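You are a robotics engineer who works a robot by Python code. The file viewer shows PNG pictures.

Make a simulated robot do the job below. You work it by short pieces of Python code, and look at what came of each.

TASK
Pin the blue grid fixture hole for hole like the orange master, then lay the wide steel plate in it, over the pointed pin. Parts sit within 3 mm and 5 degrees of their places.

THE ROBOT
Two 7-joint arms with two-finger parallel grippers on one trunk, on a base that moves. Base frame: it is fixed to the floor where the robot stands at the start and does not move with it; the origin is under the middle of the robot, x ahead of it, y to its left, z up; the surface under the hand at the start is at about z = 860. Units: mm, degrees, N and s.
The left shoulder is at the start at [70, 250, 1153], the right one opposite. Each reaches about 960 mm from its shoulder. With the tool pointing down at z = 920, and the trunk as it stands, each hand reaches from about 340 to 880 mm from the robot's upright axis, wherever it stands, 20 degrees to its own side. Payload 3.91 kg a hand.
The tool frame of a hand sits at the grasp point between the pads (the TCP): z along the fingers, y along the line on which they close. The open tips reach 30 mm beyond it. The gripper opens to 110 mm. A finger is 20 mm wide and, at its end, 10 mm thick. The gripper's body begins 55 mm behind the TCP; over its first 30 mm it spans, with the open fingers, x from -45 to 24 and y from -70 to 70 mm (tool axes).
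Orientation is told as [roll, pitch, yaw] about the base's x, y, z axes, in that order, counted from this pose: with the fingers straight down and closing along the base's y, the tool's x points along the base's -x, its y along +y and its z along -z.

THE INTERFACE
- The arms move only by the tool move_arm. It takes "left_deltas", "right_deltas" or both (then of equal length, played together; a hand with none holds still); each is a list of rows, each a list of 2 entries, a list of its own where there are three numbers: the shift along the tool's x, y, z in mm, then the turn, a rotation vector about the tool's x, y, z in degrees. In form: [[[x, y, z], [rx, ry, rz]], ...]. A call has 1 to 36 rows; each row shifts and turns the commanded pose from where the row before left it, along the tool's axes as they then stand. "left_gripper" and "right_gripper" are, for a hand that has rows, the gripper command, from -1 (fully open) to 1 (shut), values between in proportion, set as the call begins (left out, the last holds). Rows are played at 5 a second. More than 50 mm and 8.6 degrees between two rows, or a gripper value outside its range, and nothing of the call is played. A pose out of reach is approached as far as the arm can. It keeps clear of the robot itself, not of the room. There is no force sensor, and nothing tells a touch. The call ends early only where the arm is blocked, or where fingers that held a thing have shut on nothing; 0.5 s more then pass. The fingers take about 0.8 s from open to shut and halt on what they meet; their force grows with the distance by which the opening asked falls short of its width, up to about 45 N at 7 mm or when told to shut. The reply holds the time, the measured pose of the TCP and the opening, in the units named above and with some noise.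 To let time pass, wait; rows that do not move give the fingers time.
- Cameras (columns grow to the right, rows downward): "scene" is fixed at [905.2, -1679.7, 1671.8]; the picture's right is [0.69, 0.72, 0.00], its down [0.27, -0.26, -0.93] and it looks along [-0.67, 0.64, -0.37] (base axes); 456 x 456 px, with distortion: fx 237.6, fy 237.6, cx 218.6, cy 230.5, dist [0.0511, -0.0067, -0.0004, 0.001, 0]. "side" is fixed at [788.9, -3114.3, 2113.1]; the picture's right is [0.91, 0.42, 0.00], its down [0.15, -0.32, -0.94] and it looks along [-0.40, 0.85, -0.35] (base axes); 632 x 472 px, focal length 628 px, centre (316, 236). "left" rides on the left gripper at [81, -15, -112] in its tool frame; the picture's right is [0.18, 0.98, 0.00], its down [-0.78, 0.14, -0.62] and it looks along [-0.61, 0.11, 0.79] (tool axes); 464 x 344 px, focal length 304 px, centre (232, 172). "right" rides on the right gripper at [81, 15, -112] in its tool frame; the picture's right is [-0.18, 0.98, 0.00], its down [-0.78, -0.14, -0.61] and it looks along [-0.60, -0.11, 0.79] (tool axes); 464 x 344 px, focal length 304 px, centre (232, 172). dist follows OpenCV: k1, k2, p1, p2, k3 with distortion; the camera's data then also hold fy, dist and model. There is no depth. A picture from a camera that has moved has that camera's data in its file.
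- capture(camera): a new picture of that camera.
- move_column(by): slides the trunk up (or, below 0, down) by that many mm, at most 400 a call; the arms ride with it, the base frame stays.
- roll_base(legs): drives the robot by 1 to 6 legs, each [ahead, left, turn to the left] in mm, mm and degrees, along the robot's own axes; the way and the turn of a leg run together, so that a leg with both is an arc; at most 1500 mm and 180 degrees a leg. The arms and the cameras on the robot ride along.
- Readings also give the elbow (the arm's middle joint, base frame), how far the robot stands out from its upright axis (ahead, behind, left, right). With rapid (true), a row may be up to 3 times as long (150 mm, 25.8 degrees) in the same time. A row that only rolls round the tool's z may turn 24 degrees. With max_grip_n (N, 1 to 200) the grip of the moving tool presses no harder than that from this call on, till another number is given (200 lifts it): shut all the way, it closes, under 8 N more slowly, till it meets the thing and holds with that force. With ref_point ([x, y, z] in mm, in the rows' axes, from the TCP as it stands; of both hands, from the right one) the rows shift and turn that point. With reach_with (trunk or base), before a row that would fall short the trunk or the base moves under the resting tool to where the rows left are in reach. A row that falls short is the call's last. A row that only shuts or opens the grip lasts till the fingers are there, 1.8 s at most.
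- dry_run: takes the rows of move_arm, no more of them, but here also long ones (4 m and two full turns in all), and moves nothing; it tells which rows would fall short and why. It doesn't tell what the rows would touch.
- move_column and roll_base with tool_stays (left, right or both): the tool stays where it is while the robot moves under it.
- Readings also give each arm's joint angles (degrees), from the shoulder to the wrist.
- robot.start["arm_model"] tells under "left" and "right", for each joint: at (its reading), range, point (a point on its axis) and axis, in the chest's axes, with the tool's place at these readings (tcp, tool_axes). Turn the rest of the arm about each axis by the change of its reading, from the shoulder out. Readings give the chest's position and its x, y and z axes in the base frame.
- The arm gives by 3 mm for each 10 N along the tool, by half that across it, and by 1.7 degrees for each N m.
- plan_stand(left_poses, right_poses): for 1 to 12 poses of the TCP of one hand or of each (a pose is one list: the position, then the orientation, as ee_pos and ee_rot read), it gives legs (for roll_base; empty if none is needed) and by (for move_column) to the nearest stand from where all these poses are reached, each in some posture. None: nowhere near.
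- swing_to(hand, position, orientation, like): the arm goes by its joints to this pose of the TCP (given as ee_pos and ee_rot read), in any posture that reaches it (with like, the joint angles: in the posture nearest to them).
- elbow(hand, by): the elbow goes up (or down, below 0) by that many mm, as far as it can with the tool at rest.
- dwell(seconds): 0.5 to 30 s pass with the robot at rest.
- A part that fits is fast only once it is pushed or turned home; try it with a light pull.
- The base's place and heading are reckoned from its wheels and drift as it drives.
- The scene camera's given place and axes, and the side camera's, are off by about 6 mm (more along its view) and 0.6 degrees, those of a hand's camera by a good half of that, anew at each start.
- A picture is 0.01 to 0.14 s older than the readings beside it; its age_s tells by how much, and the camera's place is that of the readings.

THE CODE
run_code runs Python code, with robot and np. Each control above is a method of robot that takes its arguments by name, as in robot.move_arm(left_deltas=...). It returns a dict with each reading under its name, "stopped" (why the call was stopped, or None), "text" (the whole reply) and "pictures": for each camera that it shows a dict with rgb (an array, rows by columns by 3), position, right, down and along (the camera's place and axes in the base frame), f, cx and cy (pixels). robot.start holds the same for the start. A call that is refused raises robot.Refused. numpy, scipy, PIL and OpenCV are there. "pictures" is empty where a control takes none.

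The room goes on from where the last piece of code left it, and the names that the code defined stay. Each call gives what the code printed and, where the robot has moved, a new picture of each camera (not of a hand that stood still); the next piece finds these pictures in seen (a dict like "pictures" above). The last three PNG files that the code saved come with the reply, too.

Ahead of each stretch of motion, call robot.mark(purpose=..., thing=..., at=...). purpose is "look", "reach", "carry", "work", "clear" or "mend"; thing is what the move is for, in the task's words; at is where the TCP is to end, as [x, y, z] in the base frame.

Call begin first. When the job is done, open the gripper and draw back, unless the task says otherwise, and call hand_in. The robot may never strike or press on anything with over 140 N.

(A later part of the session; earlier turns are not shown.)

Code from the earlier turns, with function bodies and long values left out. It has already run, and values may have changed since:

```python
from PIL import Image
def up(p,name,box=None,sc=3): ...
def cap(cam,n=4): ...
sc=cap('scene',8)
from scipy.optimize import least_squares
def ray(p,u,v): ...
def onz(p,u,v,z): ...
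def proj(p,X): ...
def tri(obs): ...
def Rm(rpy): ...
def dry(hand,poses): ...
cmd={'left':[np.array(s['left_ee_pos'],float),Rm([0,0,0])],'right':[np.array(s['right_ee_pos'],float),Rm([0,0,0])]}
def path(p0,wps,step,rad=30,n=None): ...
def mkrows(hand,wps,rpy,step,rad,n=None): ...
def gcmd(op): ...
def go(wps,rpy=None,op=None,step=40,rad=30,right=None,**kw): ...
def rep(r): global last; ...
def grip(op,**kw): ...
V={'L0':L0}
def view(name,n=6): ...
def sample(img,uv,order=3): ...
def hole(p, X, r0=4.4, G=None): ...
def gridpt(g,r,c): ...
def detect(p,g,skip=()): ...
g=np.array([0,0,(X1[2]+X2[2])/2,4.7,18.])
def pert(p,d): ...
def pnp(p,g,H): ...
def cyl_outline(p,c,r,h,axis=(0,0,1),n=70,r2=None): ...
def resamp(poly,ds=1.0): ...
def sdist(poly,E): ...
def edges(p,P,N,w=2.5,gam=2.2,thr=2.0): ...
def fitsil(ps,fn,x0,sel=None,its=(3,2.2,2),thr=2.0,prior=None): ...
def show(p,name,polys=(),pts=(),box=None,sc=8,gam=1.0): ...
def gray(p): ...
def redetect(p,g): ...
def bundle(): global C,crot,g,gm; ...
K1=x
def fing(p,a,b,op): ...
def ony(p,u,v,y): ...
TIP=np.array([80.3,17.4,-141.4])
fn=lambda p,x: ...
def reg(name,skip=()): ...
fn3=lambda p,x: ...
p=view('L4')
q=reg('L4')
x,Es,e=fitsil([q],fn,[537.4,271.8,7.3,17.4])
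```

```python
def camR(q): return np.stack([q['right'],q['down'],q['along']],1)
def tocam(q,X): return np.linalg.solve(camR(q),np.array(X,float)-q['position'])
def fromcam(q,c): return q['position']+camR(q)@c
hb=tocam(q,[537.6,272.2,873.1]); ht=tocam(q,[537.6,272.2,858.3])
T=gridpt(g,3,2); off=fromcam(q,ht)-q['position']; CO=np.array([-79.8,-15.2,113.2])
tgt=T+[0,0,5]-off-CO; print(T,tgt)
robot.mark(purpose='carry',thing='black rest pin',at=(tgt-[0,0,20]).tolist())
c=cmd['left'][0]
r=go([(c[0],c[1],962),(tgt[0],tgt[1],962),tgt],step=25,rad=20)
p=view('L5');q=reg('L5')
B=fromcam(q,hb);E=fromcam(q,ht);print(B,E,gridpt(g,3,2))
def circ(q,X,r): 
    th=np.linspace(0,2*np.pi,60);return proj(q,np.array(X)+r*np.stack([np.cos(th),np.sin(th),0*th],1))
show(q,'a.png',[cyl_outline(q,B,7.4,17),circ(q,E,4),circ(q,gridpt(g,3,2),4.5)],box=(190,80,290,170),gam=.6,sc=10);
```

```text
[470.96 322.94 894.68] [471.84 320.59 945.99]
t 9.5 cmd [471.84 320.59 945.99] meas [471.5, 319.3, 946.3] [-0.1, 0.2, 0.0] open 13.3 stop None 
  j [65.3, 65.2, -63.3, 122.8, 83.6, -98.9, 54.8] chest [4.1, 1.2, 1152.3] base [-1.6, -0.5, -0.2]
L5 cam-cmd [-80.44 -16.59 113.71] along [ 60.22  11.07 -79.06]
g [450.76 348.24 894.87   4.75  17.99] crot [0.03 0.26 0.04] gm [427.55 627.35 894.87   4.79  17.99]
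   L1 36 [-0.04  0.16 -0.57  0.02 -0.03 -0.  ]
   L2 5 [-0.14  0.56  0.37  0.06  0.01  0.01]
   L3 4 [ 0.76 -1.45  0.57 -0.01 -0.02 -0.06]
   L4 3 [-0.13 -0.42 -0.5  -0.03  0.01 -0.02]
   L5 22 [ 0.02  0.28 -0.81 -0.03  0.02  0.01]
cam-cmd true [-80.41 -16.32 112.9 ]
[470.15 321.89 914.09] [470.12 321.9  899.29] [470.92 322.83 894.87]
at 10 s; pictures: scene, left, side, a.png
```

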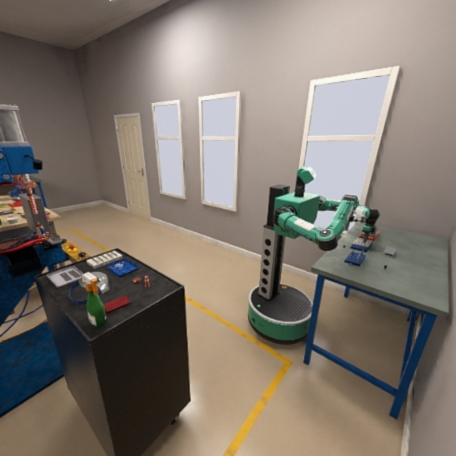

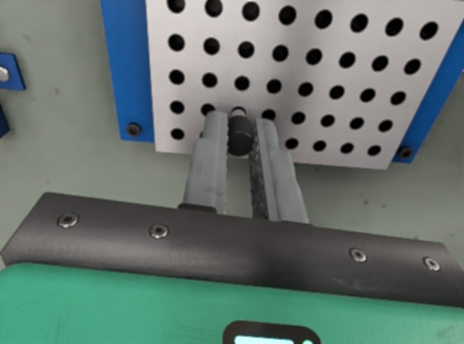

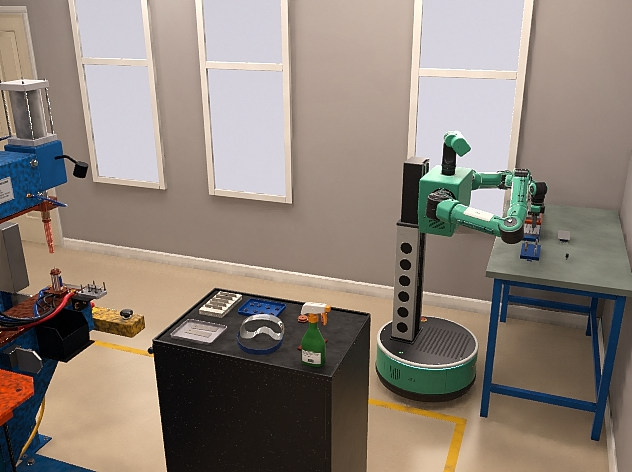

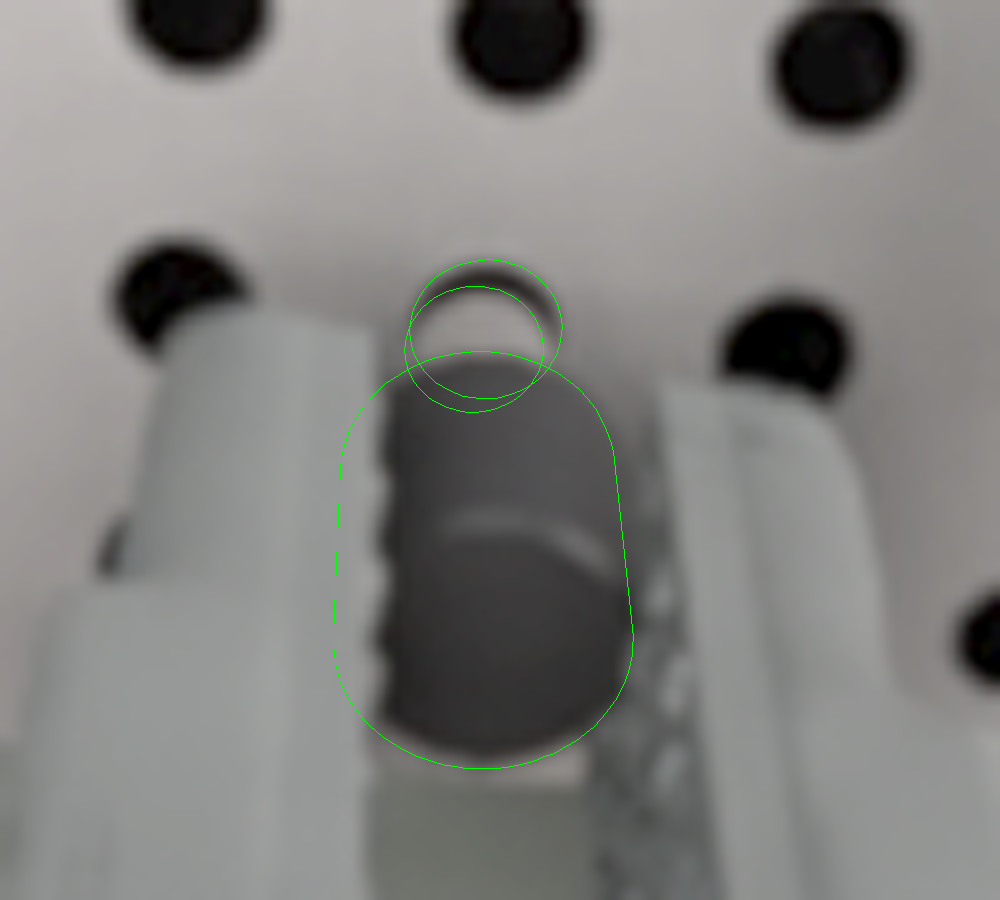

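```python
def steps(ds,**kw):
    rows=[];p,R=cmd['left']
    for d in ds: rows.append([(R.T@np.array(d,float)).tolist(),[0,0,0]]);p=p+np.array(d,float)
    r=robot.move_arm(left_deltas=rows,**kw);cmd['left']=[p,R];rep(r);return r
_b=bundle
import io,contextlib
def reg2(name,skip=()):
    with contextlib.redirect_stdout(io.StringIO()): view(name); q=reg(name,skip)
    print(name,'holes',len(V[name]['H']),'cam-cmd',q['position']-cmd['left'][0],'g',g); return q
r=steps([(.8,.6,-1),(0,0,-1.5),(0,0,-3),(0,0,-3)])
q=reg2('L6')
B=fromcam(q,hb);E=fromcam(q,ht);print(B,E,gridpt(g,3,2))
show(q,'a.png',[cyl_outline(q,B,7.4,17),circ(q,gridpt(g,3,2),4.5)],box=(190,80,290,170),gam=.6,sc=8);
```

```text
t 10.7 cmd [472.64 321.19 937.49] meas [472.5, 321.0, 937.1] [-0.2, 0.2, 0.0] open 13.3 stop None 
  j [64.4, 65.3, -63.6, 122.6, 82.7, -98.0, 54.3] chest [4.1, 1.2, 1152.3] base [-1.6, -0.5, -0.2]
L6 holes 21 cam-cmd [-80.48 -15.95 112.79] g [450.62 348.13 894.67   4.76  18.  ]
[470.9  322.63 905.45] [470.88 322.62 890.65] [470.79 322.73 894.67]
at 11 s; pictures: scene, left, side, a.png
```

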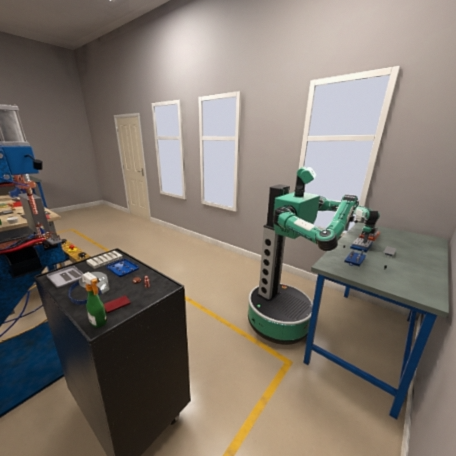

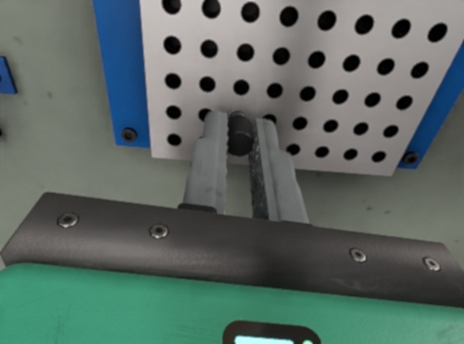

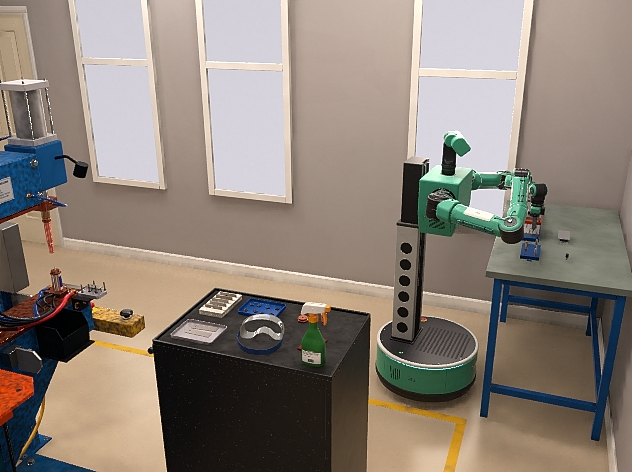

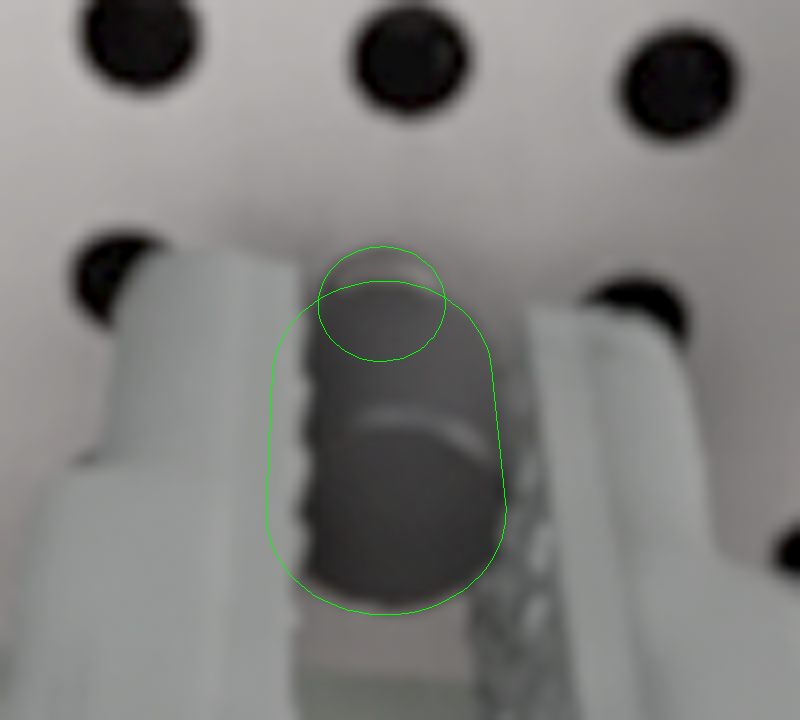

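```python
robot.mark(purpose='work',thing='black rest pin',at=(cmd['left'][0]-[0,0,13]).tolist())
r=steps([(0,0,-4),(0,0,-4),(0,0,-3),(0,0,-2.3)])
q=reg2('L7')
B=fromcam(q,hb);E=fromcam(q,ht);print(B,E,gridpt(g,3,2))
show(q,'a.png',[cyl_outline(q,gridpt(g,3,2),7.4,17)],box=(190,80,290,170),gam=.6,sc=8);
```

```text
t 11.9 cmd [472.64 321.19 924.19] meas [473.1, 319.8, 928.1] [-0.2, 0.2, -0.2] open 13.3 stop None 
  j [63.2, 65.4, -64.1, 122.4, 81.6, -96.7, 53.9] chest [3.9, -0.6, 1152.4] base [-1.6, -0.5, -0.2]
L7 holes 18 cam-cmd [-80.78 -15.25 115.42] g [450.72 348.28 894.53   4.76  18.  ]
[470.74 322.83 894.8 ] [470.73 322.78 880.  ] [470.89 322.88 894.53]
at 12 s; pictures: scene, left, side, a.png
```

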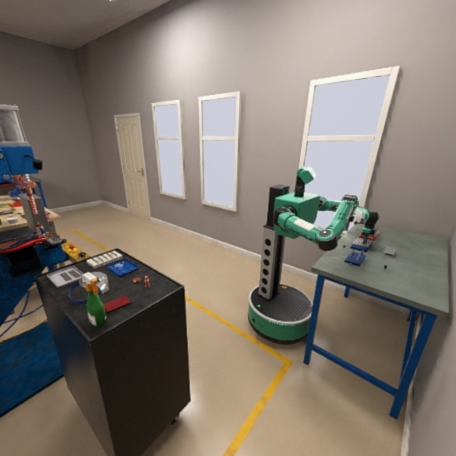

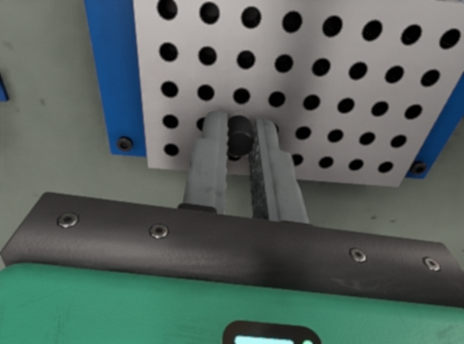

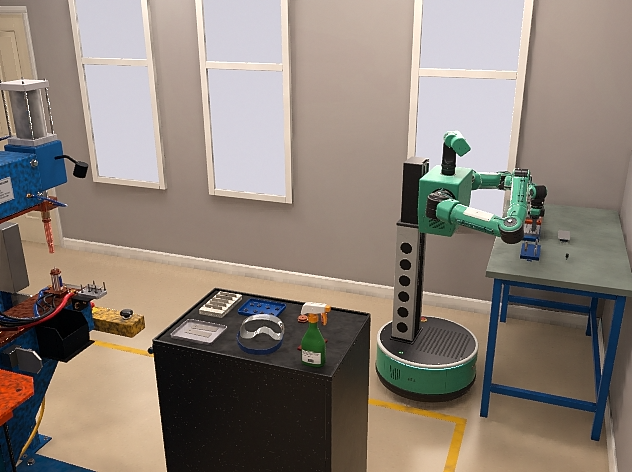

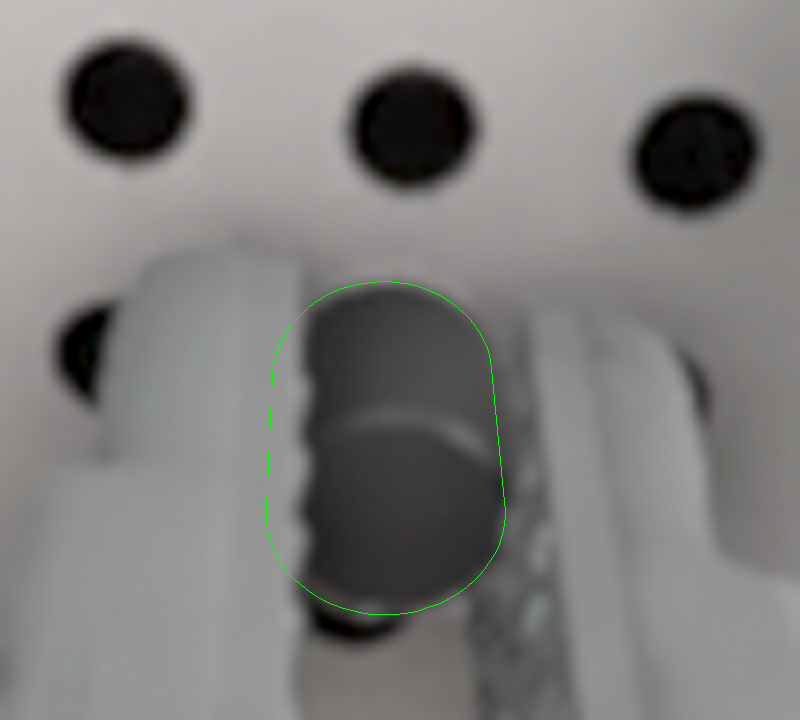

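```python
r=steps([(0,0,-2),(0,0,-2)])
def solo(name):
    with contextlib.redirect_stdout(io.StringIO()): p=view(name)
    V.pop(name); q=pert(p,np.r_[0,0,0,crot]); d=np.zeros(6)
    for i in range(2):
        H=detect(pert(q,d),g); X=np.array([gridpt(g,*k) for k in H]);U=np.array([h[0] for h in H.values()])
        d=least_squares(lambda d:np.r_[(proj(pert(q,d),X)-U).ravel()/.07,d/[1,1,1,.1,.1,.1]],d,loss='soft_l1',f_scale=2).x
    q=pert(q,d); print(name,'holes',len(H),'cam-cmd',q['position']-cmd['left'][0],'d',d); return q
q=solo('t');print(fromcam(q,hb),gridpt(g,3,2))
a=show(q,None,[cyl_outline(q,gridpt(g,3,2),7.4,17)],box=(200,90,280,170),gam=.6,sc=8)
r=steps([(0,0,3.3),(0,0,3.3),(0,0,1.5)])
q=solo('t');print(fromcam(q,hb),gridpt(g,3,2))
b=show(q,None,[cyl_outline(q,fromcam(q,hb),7.4,17)],box=(200,90,280,170),gam=.6,sc=8)
Image.fromarray(np.hstack([a,b])).save('a.png')
```

```text
t 12.5 cmd [472.64 321.19 920.19] meas [473.0, 319.6, 928.1] [0.0, 0.0, 0.0] open 13.3 stop None 
  j [63.2, 65.3, -64.1, 122.4, 81.4, -96.8, 54.0] chest [3.3, 1.2, 1152.6] base [-1.6, -0.5, -0.2]
t holes 19 cam-cmd [-80.89 -15.74 119.3 ] d [ 0.05 -0.74  0.49 -0.02 -0.    0.04]
[470.76 322.79 894.81] [470.89 322.88 894.53]
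t 13.4 cmd [472.64 321.19 928.29] meas [472.3, 320.5, 928.7] [-0.2, 0.3, -0.1] open 13.3 stop None 
  j [63.4, 65.4, -63.8, 122.5, 81.8, -97.0, 54.1] chest [3.0, 0.9, 1153.7] base [-1.6, -0.5, -0.2]
t holes 19 cam-cmd [-80.57 -15.49 112.61] d [-0.03  0.01 -0.9  -0.11 -0.01  0.07]
[470.83 322.8  896.04] [470.89 322.88 894.53]
at 13 s; pictures: scene, side, a.png
```

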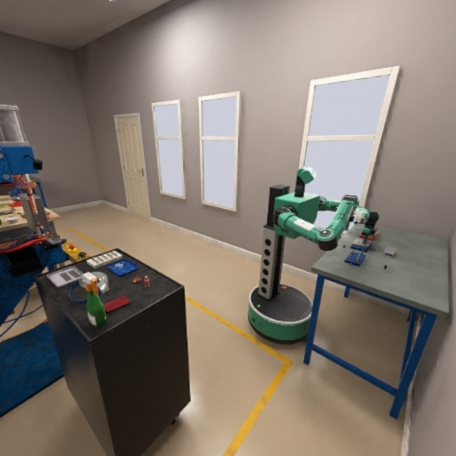

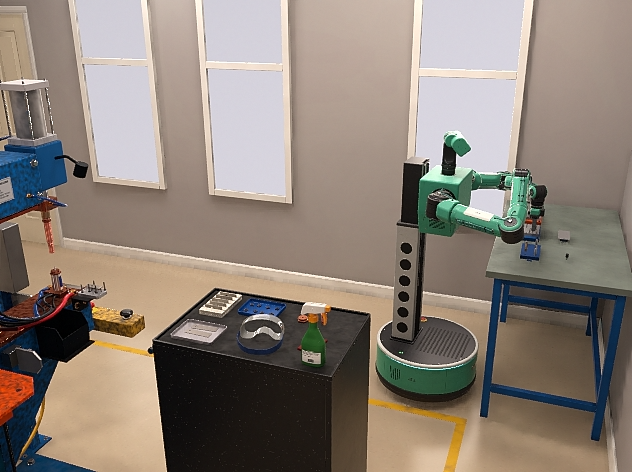

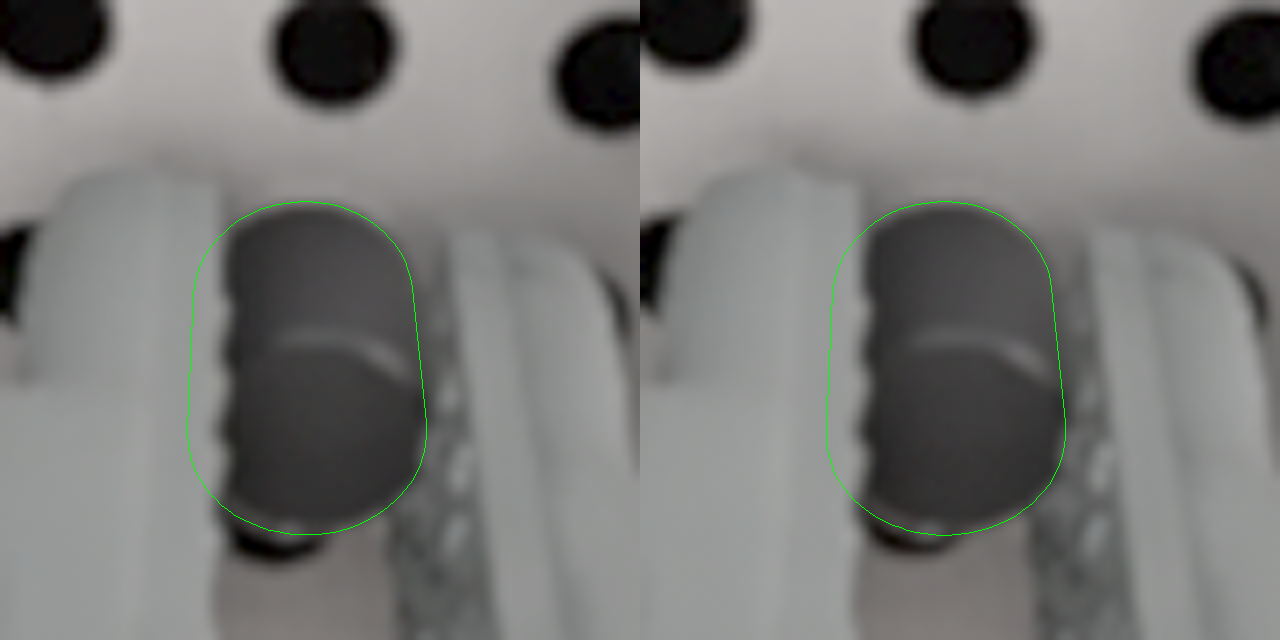

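```python
def darkc(p,u,v,w=3):
    G=p['rgb'].astype(float).mean(2);u,v=int(round(u)),int(round(v));A=G[v-w:v+w+1,u-w:u+w+1];W=np.clip(np.median(A)-12-A,0,None)
    yy,xx=np.mgrid[v-w:v+w+1,u-w:u+w+1];return np.array([(W*xx).sum(),(W*yy).sum()])/W.sum()
d1=proj(sc,[537.6,272,881])-darkc(sc,371,250,2);d2=proj(sc,[669.7,53,881])-darkc(sc,385,266.3);print(d1,d2)
N0=onz(sc,*(darkc(sc,343.7,246)+(d1+d2)/2),881);print(N0)
r=steps([(0,0,-3)])
q=solo('t');print(fromcam(q,hb))
c=cmd['left'][0].copy()
robot.mark(purpose='clear',thing='black rest pin',at=[c[0],c[1],970])
r=grip(32)
robot.mark(purpose='reach',thing='second black rest pin',at=[N0[0],N0[1],904])
r=go([(c[0],c[1],975),(N0[0],N0[1]-2,975),(N0[0],N0[1]-2,950)],step=30,rad=22)
q=reg2('M0');up(q,'a.png',sc=2)
```

```text
[ 2.6  -1.77] [ 1.85 -1.91]
[375.82 193.81 881.  ]
t 13.9 cmd [472.64 321.19 925.29] meas [473.3, 320.4, 928.1] [-0.1, 0.2, -0.1] open 13.3 stop None 
  j [63.2, 65.4, -63.9, 122.5, 81.5, -96.8, 54.1] chest [2.9, 0.8, 1153.9] base [-1.6, -0.5, -0.2]
t holes 19 cam-cmd [-80.84 -15.56 114.47] d [-0.01 -0.37 -1.14  0.03 -0.13 -0.03]
[470.65 322.77 894.98]
t 14.5 cmd [472.64 321.19 925.29] meas [472.8, 321.6, 926.7] [-0.2, 0.3, -0.1] open 31.7 stop None 
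  j [63.1, 65.5, -63.9, 122.5, 81.6, -96.8, 54.0] chest [2.8, 1.3, 1153.8] base [-1.6, -0.5, -0.2]
t 16.9 cmd [375.82 191.81 950.  ] meas [375.9, 189.2, 948.3] [-0.2, 0.3, -0.1] open 31.7 stop None 
  j [70.0, 51.3, -70.5, 139.1, 84.5, -101.6, 85.1] chest [2.9, 0.8, 1154.1] base [-1.6, -0.5, -0.2]
M0 holes 16 cam-cmd [-81.02 -15.28 111.92] g [450.74 348.23 894.55   4.74  18.  ]
at 17 s; pictures: scene, left, side, a.png
```

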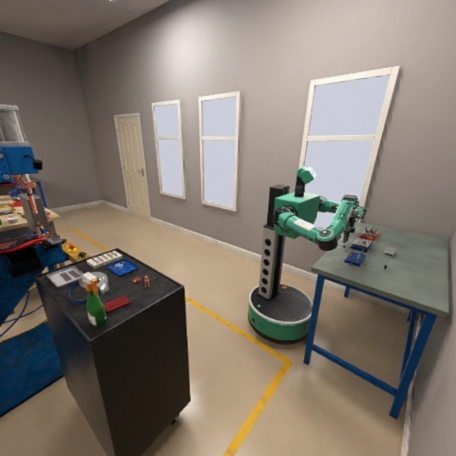

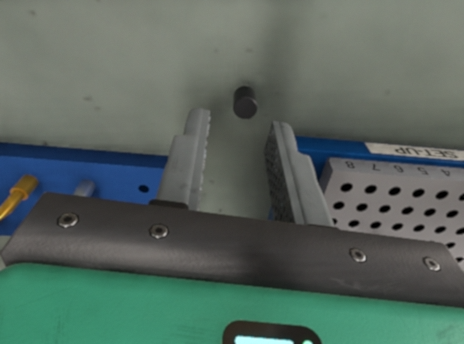

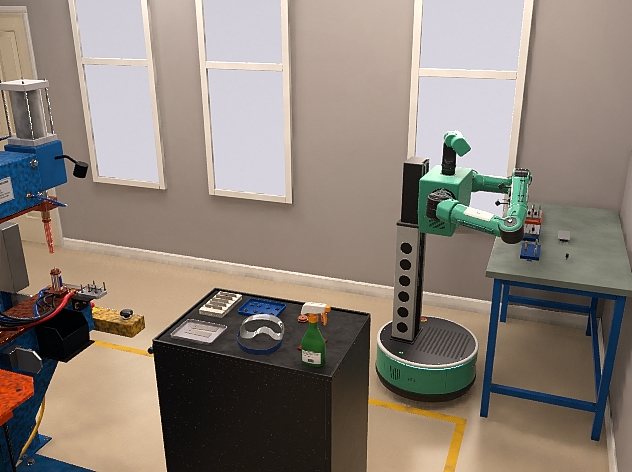

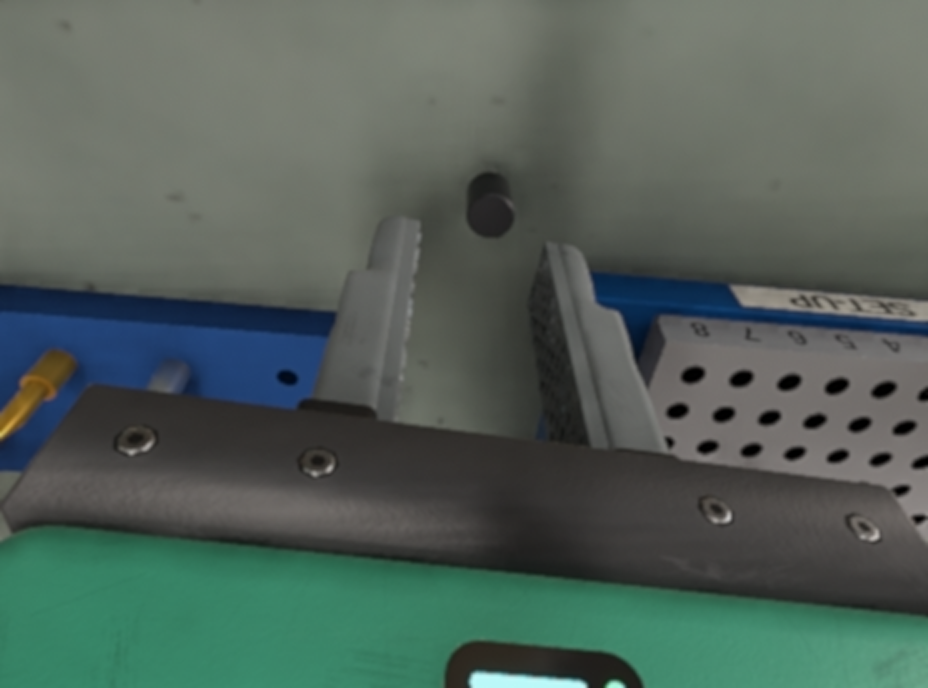

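```python
ZH=g[2]-21.6
fn=lambda p,x:cyl_outline(p,[x[0],x[1],ZH],x[2],x[3])
x,Es,e=fitsil([q],fn,[*onz(q,245,102,ZH+8.5)[:2],7.35,17.1]);print(x,e);K2=x
HOLD=np.array([79.5,17.8,-144.7])
tgt=np.r_[x[:2],ZH]-HOLD-(q['position']-cmd['left'][0]);print(tgt)
assert abs(x[2]-7.35)<.4 and abs(x[3]-17.1)<1.5
robot.mark(purpose='reach',thing='second black rest pin',at=tgt.tolist())
r=go([tgt+[0,0,26],tgt],step=15,rad=10)
q=solo('M1')
x,Es,e=fitsil([q],fn,K2);print(x,e,'err',np.r_[x[:2],ZH]-q['position']-HOLD)
show(q,'a.png',[fn(q,x)],Es,box=(170,70,320,180),gam=.7,sc=6);
```

```text
[374.29 198.55   7.21  18.14] 0.195703756445333
[375.81 196.03 905.73]
t 18.2 cmd [375.81 196.03 905.73] meas [376.2, 196.2, 906.5] [-0.2, 0.3, -0.1] open 31.7 stop None 
  j [64.9, 52.9, -73.8, 138.4, 77.0, -98.1, 82.4] chest [2.9, 0.8, 1154.1] base [-1.6, -0.5, -0.2]
Traceback (most recent call last):
  File "code19", line 10, in <module>
    q=solo('M1')
  File "code17", line 8, in solo
    d=least_squares(lambda d:np.r_[(proj(pert(q,d),X)-U).ravel()/.07,d/[1,1,1,.1,.1,.1]],d,loss='soft_l1',f_scale=2).x
      ~~~~~~~~~~~~~^^^^^^^^^^^^^^^^^^^^^^^^^^^^^^^^^^^^^^^^^^^^^^^^^^^^^^^^^^^^^^^^^^^^^^^^^^^^^^^^^^^^^^^^^^^^^^^^^
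  File "code17", line 8, in <lambda>
    d=least_squares(lambda d:np.r_[(proj(pert(q,d),X)-U).ravel()/.07,d/[1,1,1,.1,.1,.1]],d,loss='soft_l1',f_scale=2).x
                                    ~~~~^^^^^^^^^^^^^
  File "code3", line 14, in proj
    X=np.asarray(X,float)-p['position']; z=X@p['along']
      ~~~~~~~~~~~~~~~~~~~^~~~~~~~~~~~~~
ValueError: operands could not be broadcast together with shapes (0,) (3,)
at 18 s; pictures: scene, left, side
```

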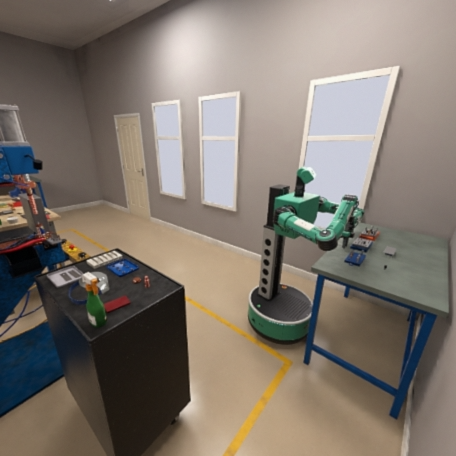

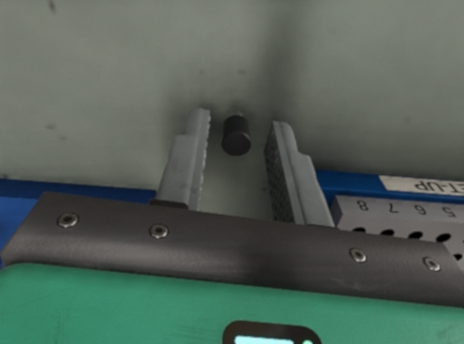

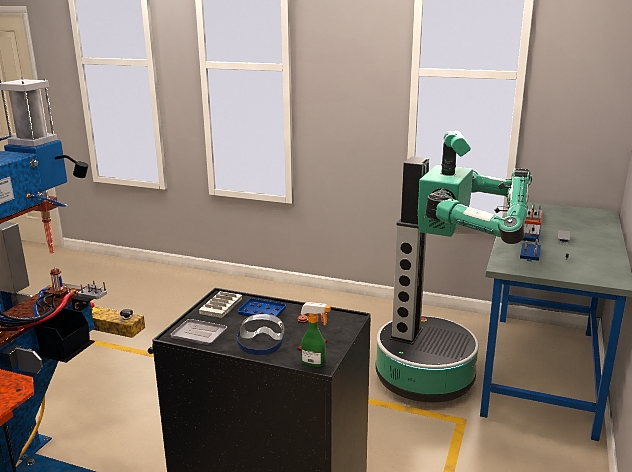

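```python
def solo(name):
    with contextlib.redirect_stdout(io.StringIO()): p=view(name)
    V.pop(name); q=pert(p,np.r_[0,0,0,crot]); d=np.zeros(6)
    for i in range(2):
        H=detect(pert(q,d),g)
        if len(H)<2: break
        X=np.array([gridpt(g,*k) for k in H]);U=np.array([h[0] for h in H.values()])
        d=least_squares(lambda d:np.r_[(proj(pert(q,d),X)-U).ravel()/.07,d/[1,1,1,.1,.1,.1]],d,loss='soft_l1',f_scale=2).x
    q=pert(q,d); print(name,'holes',len(H),'cam-cmd',q['position']-cmd['left'][0],'d',d); W[name]=q; return q
W={}
q=solo('M1')
x,Es,e=fitsil([q],fn,K2);print(x,e,'err',np.r_[x[:2],ZH]-q['position']-HOLD)
print(tocam(q,np.r_[x[:2],ZH]),hb)
show(q,'a.png',[fn(q,x)],Es,box=(170,70,320,180),gam=.7,sc=6);
```

```text
M1 holes 0 cam-cmd [-79.71 -14.13 112.47] d [0. 0. 0. 0. 0. 0.]
[374.79 197.6    7.02  18.1 ] 0.20576622475256556 err [-0.81 -2.1  -0.55]
[  1.88 -24.66 164.09] [  2.85 -24.17 163.97]
at 18 s; pictures: a.png
```

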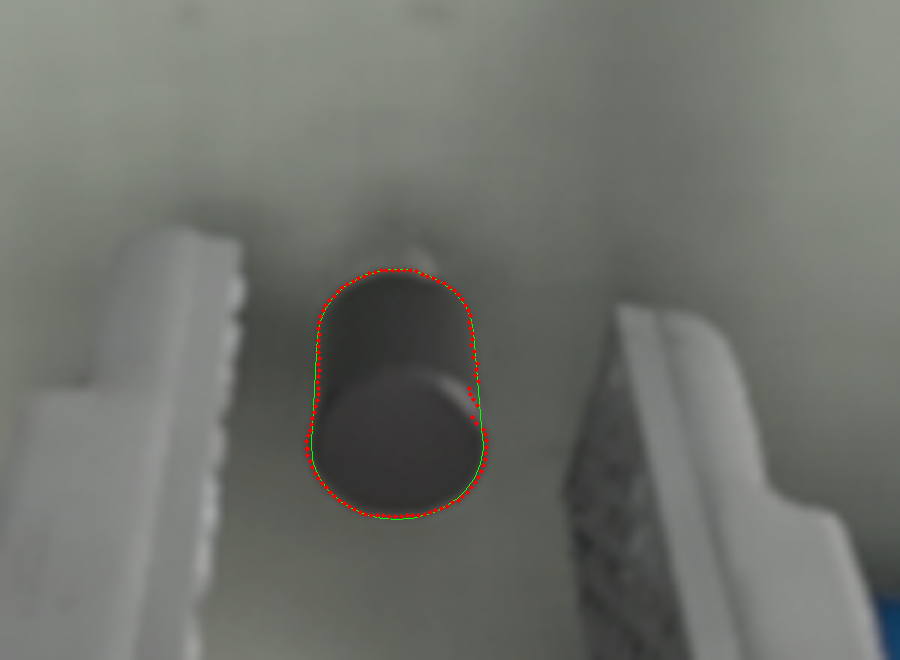

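```python
HC=hb+[0.15,0,0]
err=np.r_[x[:2],ZH]-fromcam(q,HC);print(err)
hb2=tocam(q,np.r_[x[0],x[1]-err[1],ZH])
r=go([cmd['left'][0]+[0,err[1],0]])
r=grip(0,max_grip_n=30)
assert 12<r['left_opening']<15
q=solo('M2');a=show(q,None,[cyl_outline(q,fromcam(q,hb2),7.3,17.5)],box=(200,90,280,170),gam=.6,sc=8)
q5=C['L5'];CO=np.array([-80.3,-15.2,112.8])
def above(rc,hbc,dz): return gridpt(g,*rc)+[0,0,dz]-(fromcam(q5,hbc)-q5['position'])-CO
tgt=above((1,2),hb2,20)
robot.mark(purpose='carry',thing='second black rest pin',at=(tgt-[0,0,20]).tolist())
c=cmd['left'][0]
r=go([(c[0],c[1],964),(tgt[0],tgt[1],964),tgt],step=28,rad=20)
q=solo('M3')
B=fromcam(q,hb2);print(B,gridpt(g,1,2))
b=show(q,None,[cyl_outline(q,B,7.3,17.5),circ(q,B-[0,0,14.8],4),circ(q,gridpt(g,1,2),4.5)],box=(200,90,280,170),gam=.6,sc=8)
Image.fromarray(np.hstack([a,b])).save('a.png')
```

```text
[-0.11 -1.15 -0.39]
t 18.7 cmd [375.81 194.87 905.73] meas [375.0, 196.6, 906.2] [-0.2, 0.3, -0.1] open 31.7 stop None 
  j [64.9, 52.7, -73.8, 138.5, 76.9, -98.2, 82.7] chest [2.9, 0.8, 1154.1] base [-1.6, -0.5, -0.2]
t 19.9 cmd [375.81 194.87 905.73] meas [375.3, 196.9, 906.4] [-0.1, 0.2, -0.1] open 13.6 stop None 
  j [65.0, 52.7, -73.8, 138.5, 76.9, -98.3, 82.7] chest [2.9, 0.8, 1154.1] base [-1.6, -0.5, -0.2]
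M2 holes 0 cam-cmd [-81.61 -13.47 112.97] d [0. 0. 0. 0. 0. 0.]
t 22.3 cmd [436.77 317.33 946.97] meas [437.3, 316.5, 948.1] [0.1, -0.1, 0.0] open 13.6 stop None 
  j [68.1, 69.1, -67.4, 129.0, 85.0, -96.3, 58.0] chest [4.5, 1.4, 1152.0] base [-1.6, -0.5, -0.2]
M3 holes 18 cam-cmd [-80.9  -15.2  112.92] d [ 0.97 -0.46 -0.02 -0.08  0.02  0.1 ]
[435.29 319.89 915.14] [435.03 319.84 894.55]
at 22 s; pictures: scene, left, side, a.png
```

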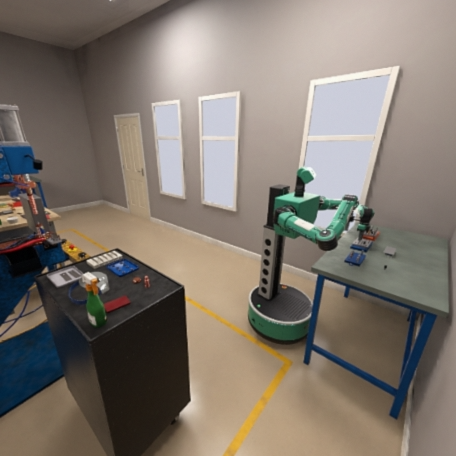

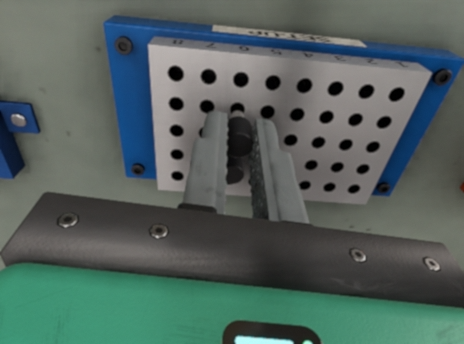

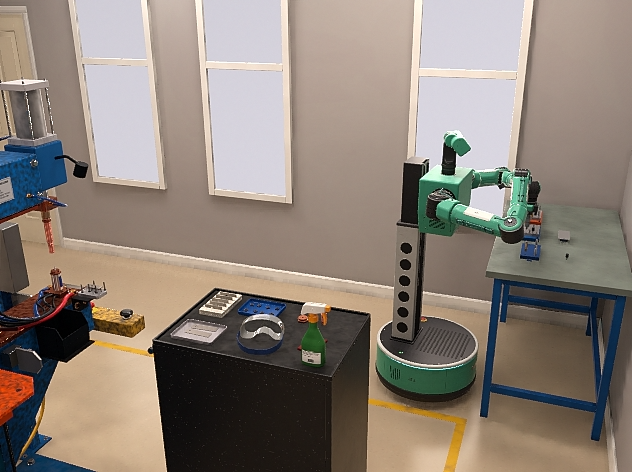

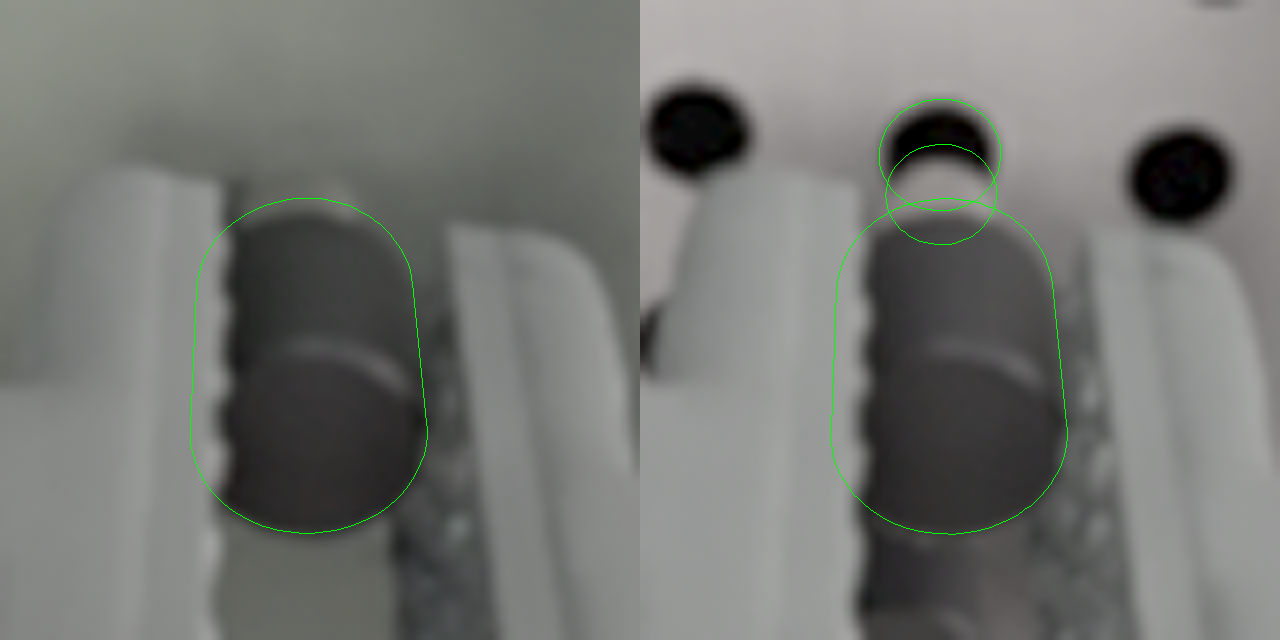

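```python
def prof(p,u=(236,241),v=(100,165)): return p['rgb'][v[0]:v[1],u[0]:u[1]].astype(float).mean((1,2))
for v,a,b,c in zip(range(100,165),prof(C['L5']),prof(W['M3']),prof(W['M2'])): print(v,int(a),int(b),int(c),end=' | ')
Image.fromarray(np.hstack([show(p,None,box=(215,95,265,165),sc=12,gam=.7) for p in [C['L5'],W['M3']]])).save('a.png')
```

```text
100 118 125 76 | 101 116 118 75 | 102 114 88 73 | 103 114 44 72 | 104 116 10 70 | 105 104 0 66 | 106 67 0 64 | 107 22 0 64 | 108 15 0 63 | 109 56 13 62 | 110 91 51 59 | 111 103 84 57 | 112 103 98 56 | 113 103 100 57 | 114 95 100 57 | 115 65 93 53 | 116 35 67 38 | 117 31 40 24 | 118 32 31 21 | 119 32 31 22 | 120 32 31 22 | 121 32 31 23 | 122 32 31 22 | 123 31 31 22 | 124 31 31 22 | 125 32 31 22 | 126 32 30 22 | 127 32 30 21 | 128 32 30 22 | 129 32 30 21 | 130 35 30 21 | 131 42 31 23 | 132 42 36 30 | 133 32 38 33 | 134 25 32 28 | 135 24 24 21 | 136 23 22 19 | 137 23 22 19 | 138 22 22 19 | 139 21 21 18 | 140 21 21 17 | 141 21 21 18 | 142 20 20 17 | 143 20 20 17 | 144 19 20 16 | 145 19 19 16 | 146 18 18 16 | 147 17 18 15 | 148 17 17 14 | 149 17 17 14 | 150 17 17 14 | 151 17 17 14 | 152 17 17 14 | 153 16 16 14 | 154 16 16 13 | 155 25 16 13 | 156 49 22 20 | 157 65 28 35 | 158 61 27 46 | 159 55 24 50 | 160 55 24 50 | 161 56 24 50 | 162 56 25 51 | 163 57 25 52 | 164 58 26 53 |
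at 22 s; pictures: a.png
```

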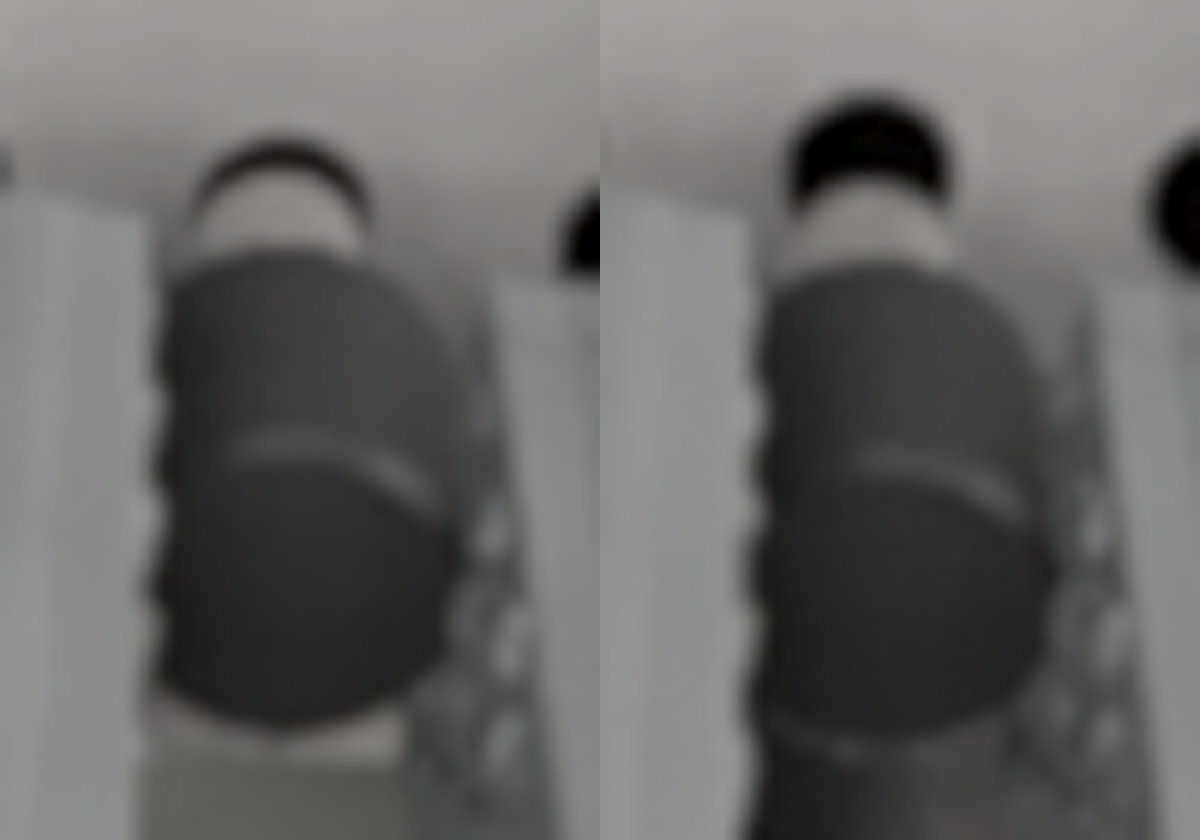

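```python
B=fromcam(q,hb)+[.75,0,-.3]; hb2=tocam(q,B); T=gridpt(g,1,2); e=T-B; print(e)
robot.mark(purpose='work',thing='second black rest pin',at=(cmd['left'][0]+e).tolist())
z0=(q['position']-cmd['left'][0])[2]
r=steps([(e[0],e[1],-1.5),(0,0,-2),(0,0,-3),(0,0,-3.5)])
q=solo('M4');B=fromcam(q,hb2);print(B-T)
give=(q['position']-cmd['left'][0])[2]-z0;print('give',give)
a=show(q,None,[cyl_outline(q,B,7.3,17.2)],box=(200,90,280,170),gam=.6,sc=8)
if give<1:
    h=(B-T)[2]+1.5
    r=steps([(0,0,-h*f) for f in (.35,.3,.2,.15)])
    q=solo('M5');print(fromcam(q,hb2)-T)
    a=np.hstack([a,show(q,None,[cyl_outline(q,T,7.3,17.2)],box=(200,90,280,170),gam=.6,sc=8)])
Image.fromarray(a).save('a.png')
```

```text
[ -1.14   0.1  -20.68]
t 23.4 cmd [435.63 317.44 936.97] meas [435.5, 317.1, 939.9] [0.1, -0.1, 0.0] open 13.6 stop None 
  j [67.1, 69.3, -67.9, 129.1, 84.0, -95.4, 58.0] chest [4.4, 1.5, 1152.0] base [-1.6, -0.5, -0.2]
M4 holes 15 cam-cmd [-81.19 -15.42 114.81] d [ 0.04 -0.08  0.78 -0.01 -0.03  0.1 ]
[-0.41 -0.13 12.51]
give 1.8970522236440956
at 23 s; pictures: scene, left, side, a.png
```

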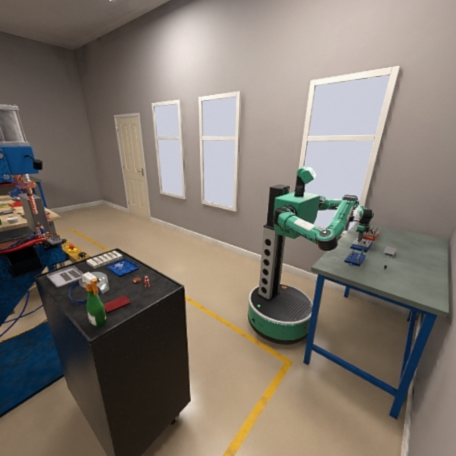

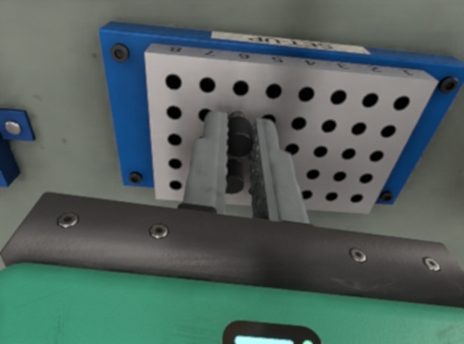

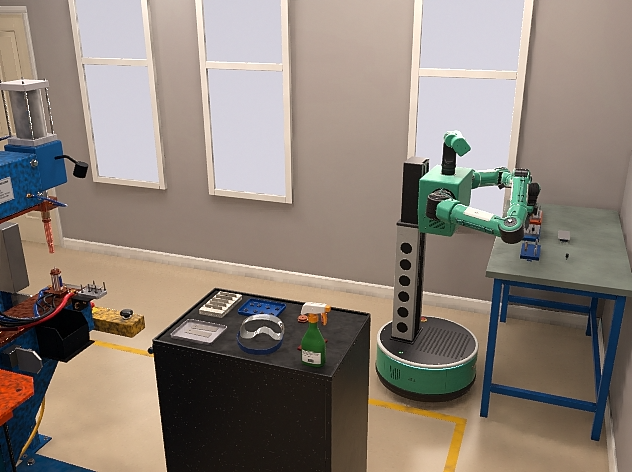

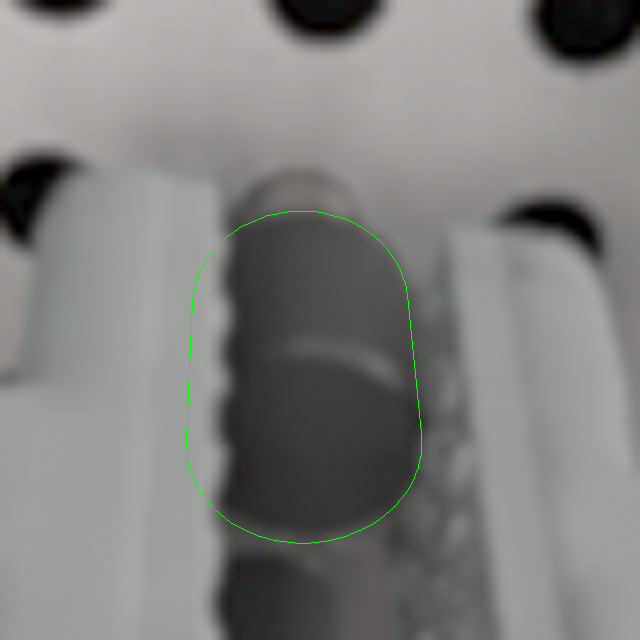

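```python
ims=[]
for p,rc in [(C['L6'],(3,2)),(W['M4'],(1,2))]:
    ims.append(np.vstack([show(p,None,box=(220,104,256,130),sc=18,gam=.7),show(p,None,[circ(p,gridpt(g,*rc),4.3)],box=(220,104,256,130),sc=18,gam=.7)]))
Image.fromarray(np.hstack(ims)).save('a.png')
for v,a,b,c in zip(range(100,165),prof(C['L6']),prof(W['M3']),prof(W['M4'])): print(v,int(a),int(b),int(c),end=' | ')
show(cap('right',12),'b.png',box=(320,178,350,206),sc=24,gam=.6);
```

```text
100 115 125 123 | 101 113 118 121 | 102 111 88 119 | 103 109 44 117 | 104 106 10 115 | 105 103 0 112 | 106 100 0 108 | 107 96 0 105 | 108 92 0 102 | 109 86 13 99 | 110 73 51 91 | 111 54 84 70 | 112 54 98 62 | 113 58 100 66 | 114 54 100 68 | 115 39 93 63 | 116 28 67 48 | 117 28 40 34 | 118 29 31 31 | 119 30 31 32 | 120 31 31 33 | 121 31 31 33 | 122 31 31 33 | 123 31 31 33 | 124 31 31 32 | 125 31 31 32 | 126 31 30 32 | 127 31 30 32 | 128 31 30 32 | 129 30 30 32 | 130 35 30 31 | 131 43 31 33 | 132 43 36 39 | 133 32 38 42 | 134 24 32 35 | 135 23 24 26 | 136 23 22 24 | 137 22 22 23 | 138 22 22 23 | 139 21 21 23 | 140 21 21 22 | 141 21 21 22 | 142 20 20 22 | 143 20 20 21 | 144 19 20 21 | 145 18 19 21 | 146 18 18 20 | 147 17 18 19 | 148 17 17 19 | 149 17 17 19 | 150 16 17 18 | 151 16 17 18 | 152 16 17 18 | 153 15 16 18 | 154 16 16 17 | 155 26 16 18 | 156 49 22 24 | 157 66 28 32 | 158 71 27 35 | 159 70 24 34 | 160 71 24 32 | 161 71 24 27 | 162 71 25 23 | 163 68 25 22 | 164 59 26 22 |
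at 23 s; pictures: a.png, b.png
```

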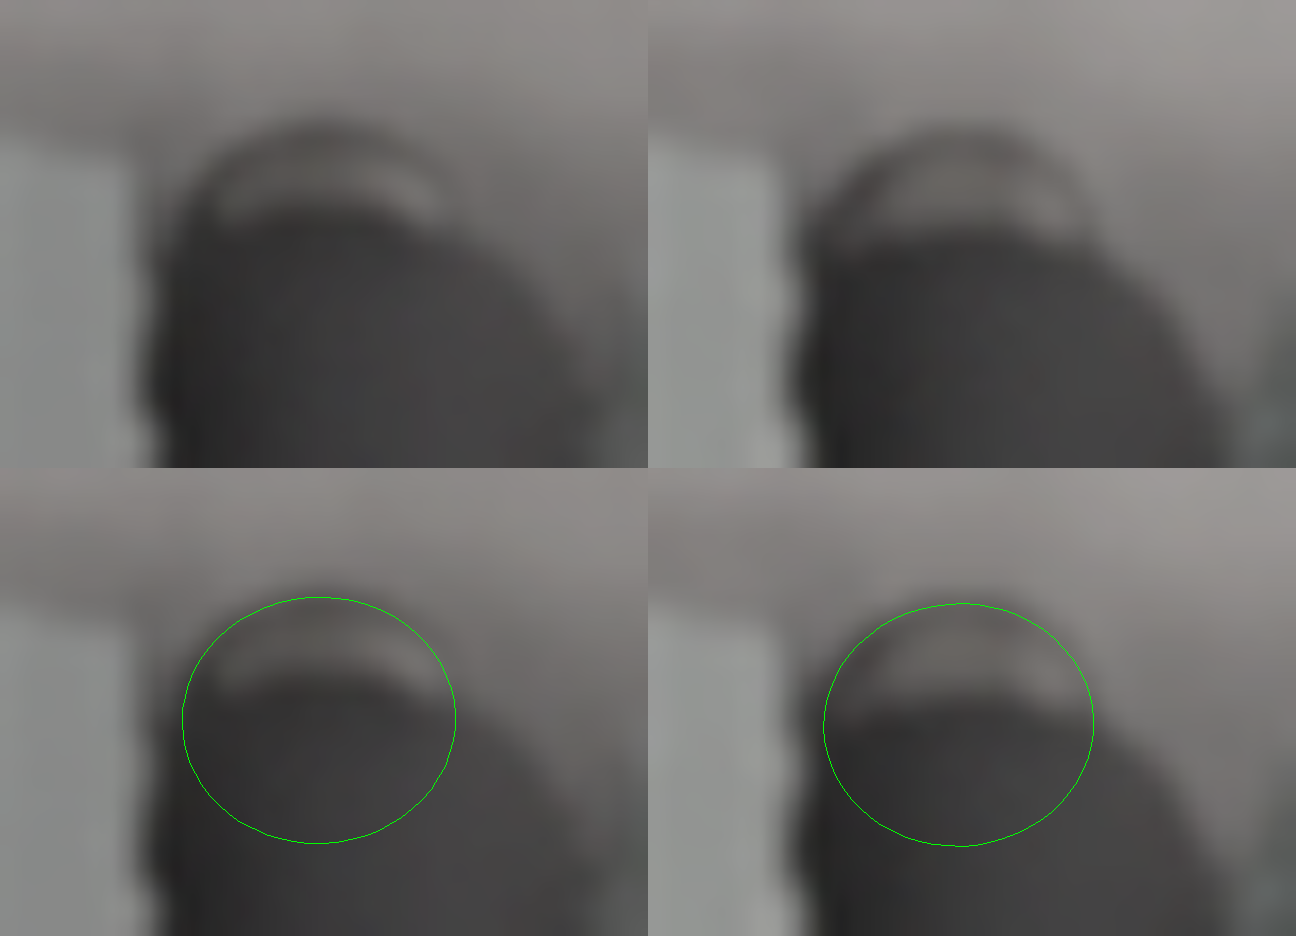

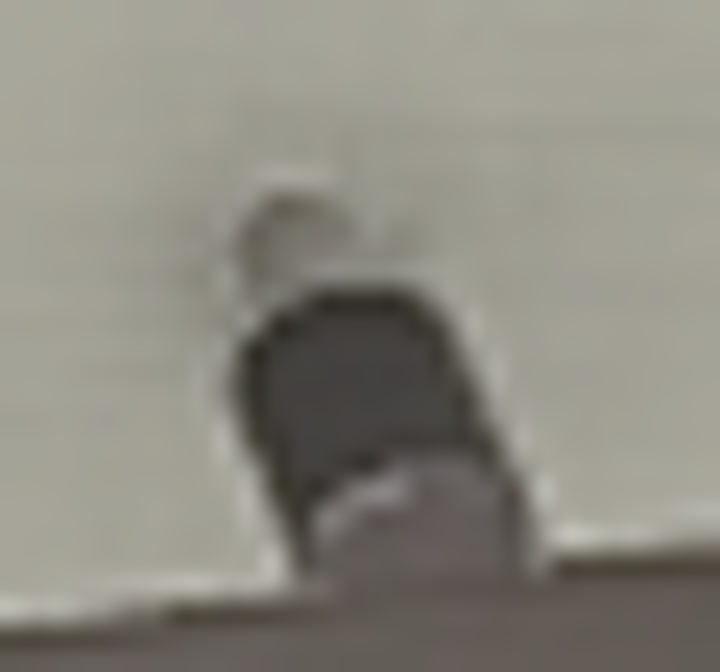

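```python
r=steps([(0.05,-.3,1.8),(0,-.25,0),(0,0,-2),(0,0,-2.5)])
q=solo('M5');B=fromcam(q,hb2);print(B-T)
give=(q['position']-cmd['left'][0])[2]-z0;print('give',give)
a=show(q,None,[cyl_outline(q,B,7.3,17.2)],box=(200,90,280,170),gam=.6,sc=8)
if give<1:
    h=(B-T)[2]+1.5
    r=steps([(0,0,-h*f) for f in (.35,.3,.2,.15)])
    q=solo('M6');print(fromcam(q,hb2)-T, tocam(q,T))
    a=np.hstack([a,show(q,None,[cyl_outline(q,T,7.3,17.2)],box=(200,90,280,170),gam=.6,sc=8)])
Image.fromarray(a).save('a.png')
```

```text
t 24.5 cmd [435.68 316.89 934.27] meas [434.9, 316.7, 936.2] [0.0, -0.1, 0.0] open 13.6 stop None 
  j [66.7, 69.2, -68.1, 128.9, 83.5, -95.0, 57.8] chest [4.3, 1.4, 1152.0] base [-1.6, -0.5, -0.2]
M5 holes 15 cam-cmd [-81.05 -14.75 113.52] d [-0.27 -1.06  0.79 -0.02 -0.14  0.06]
[-0.18 -0.1   8.53]
give 0.6049200054467292
t 25.5 cmd [435.68 316.89 924.23] meas [434.6, 316.0, 929.2] [0.1, -0.2, 0.0] open 13.6 stop None 
  j [65.9, 69.2, -68.5, 128.8, 82.5, -94.3, 57.7] chest [2.8, -0.1, 1152.7] base [-1.6, -0.5, -0.2]
M6 holes 15 cam-cmd [-81.16 -14.8  115.9 ] d [ 0.61 -1.02 -0.17 -0.03 -0.04  0.03]
[-0.16 -0.12  0.96] [  2.8  -24.22 165.52]
at 26 s; pictures: scene, left, side, a.png
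```

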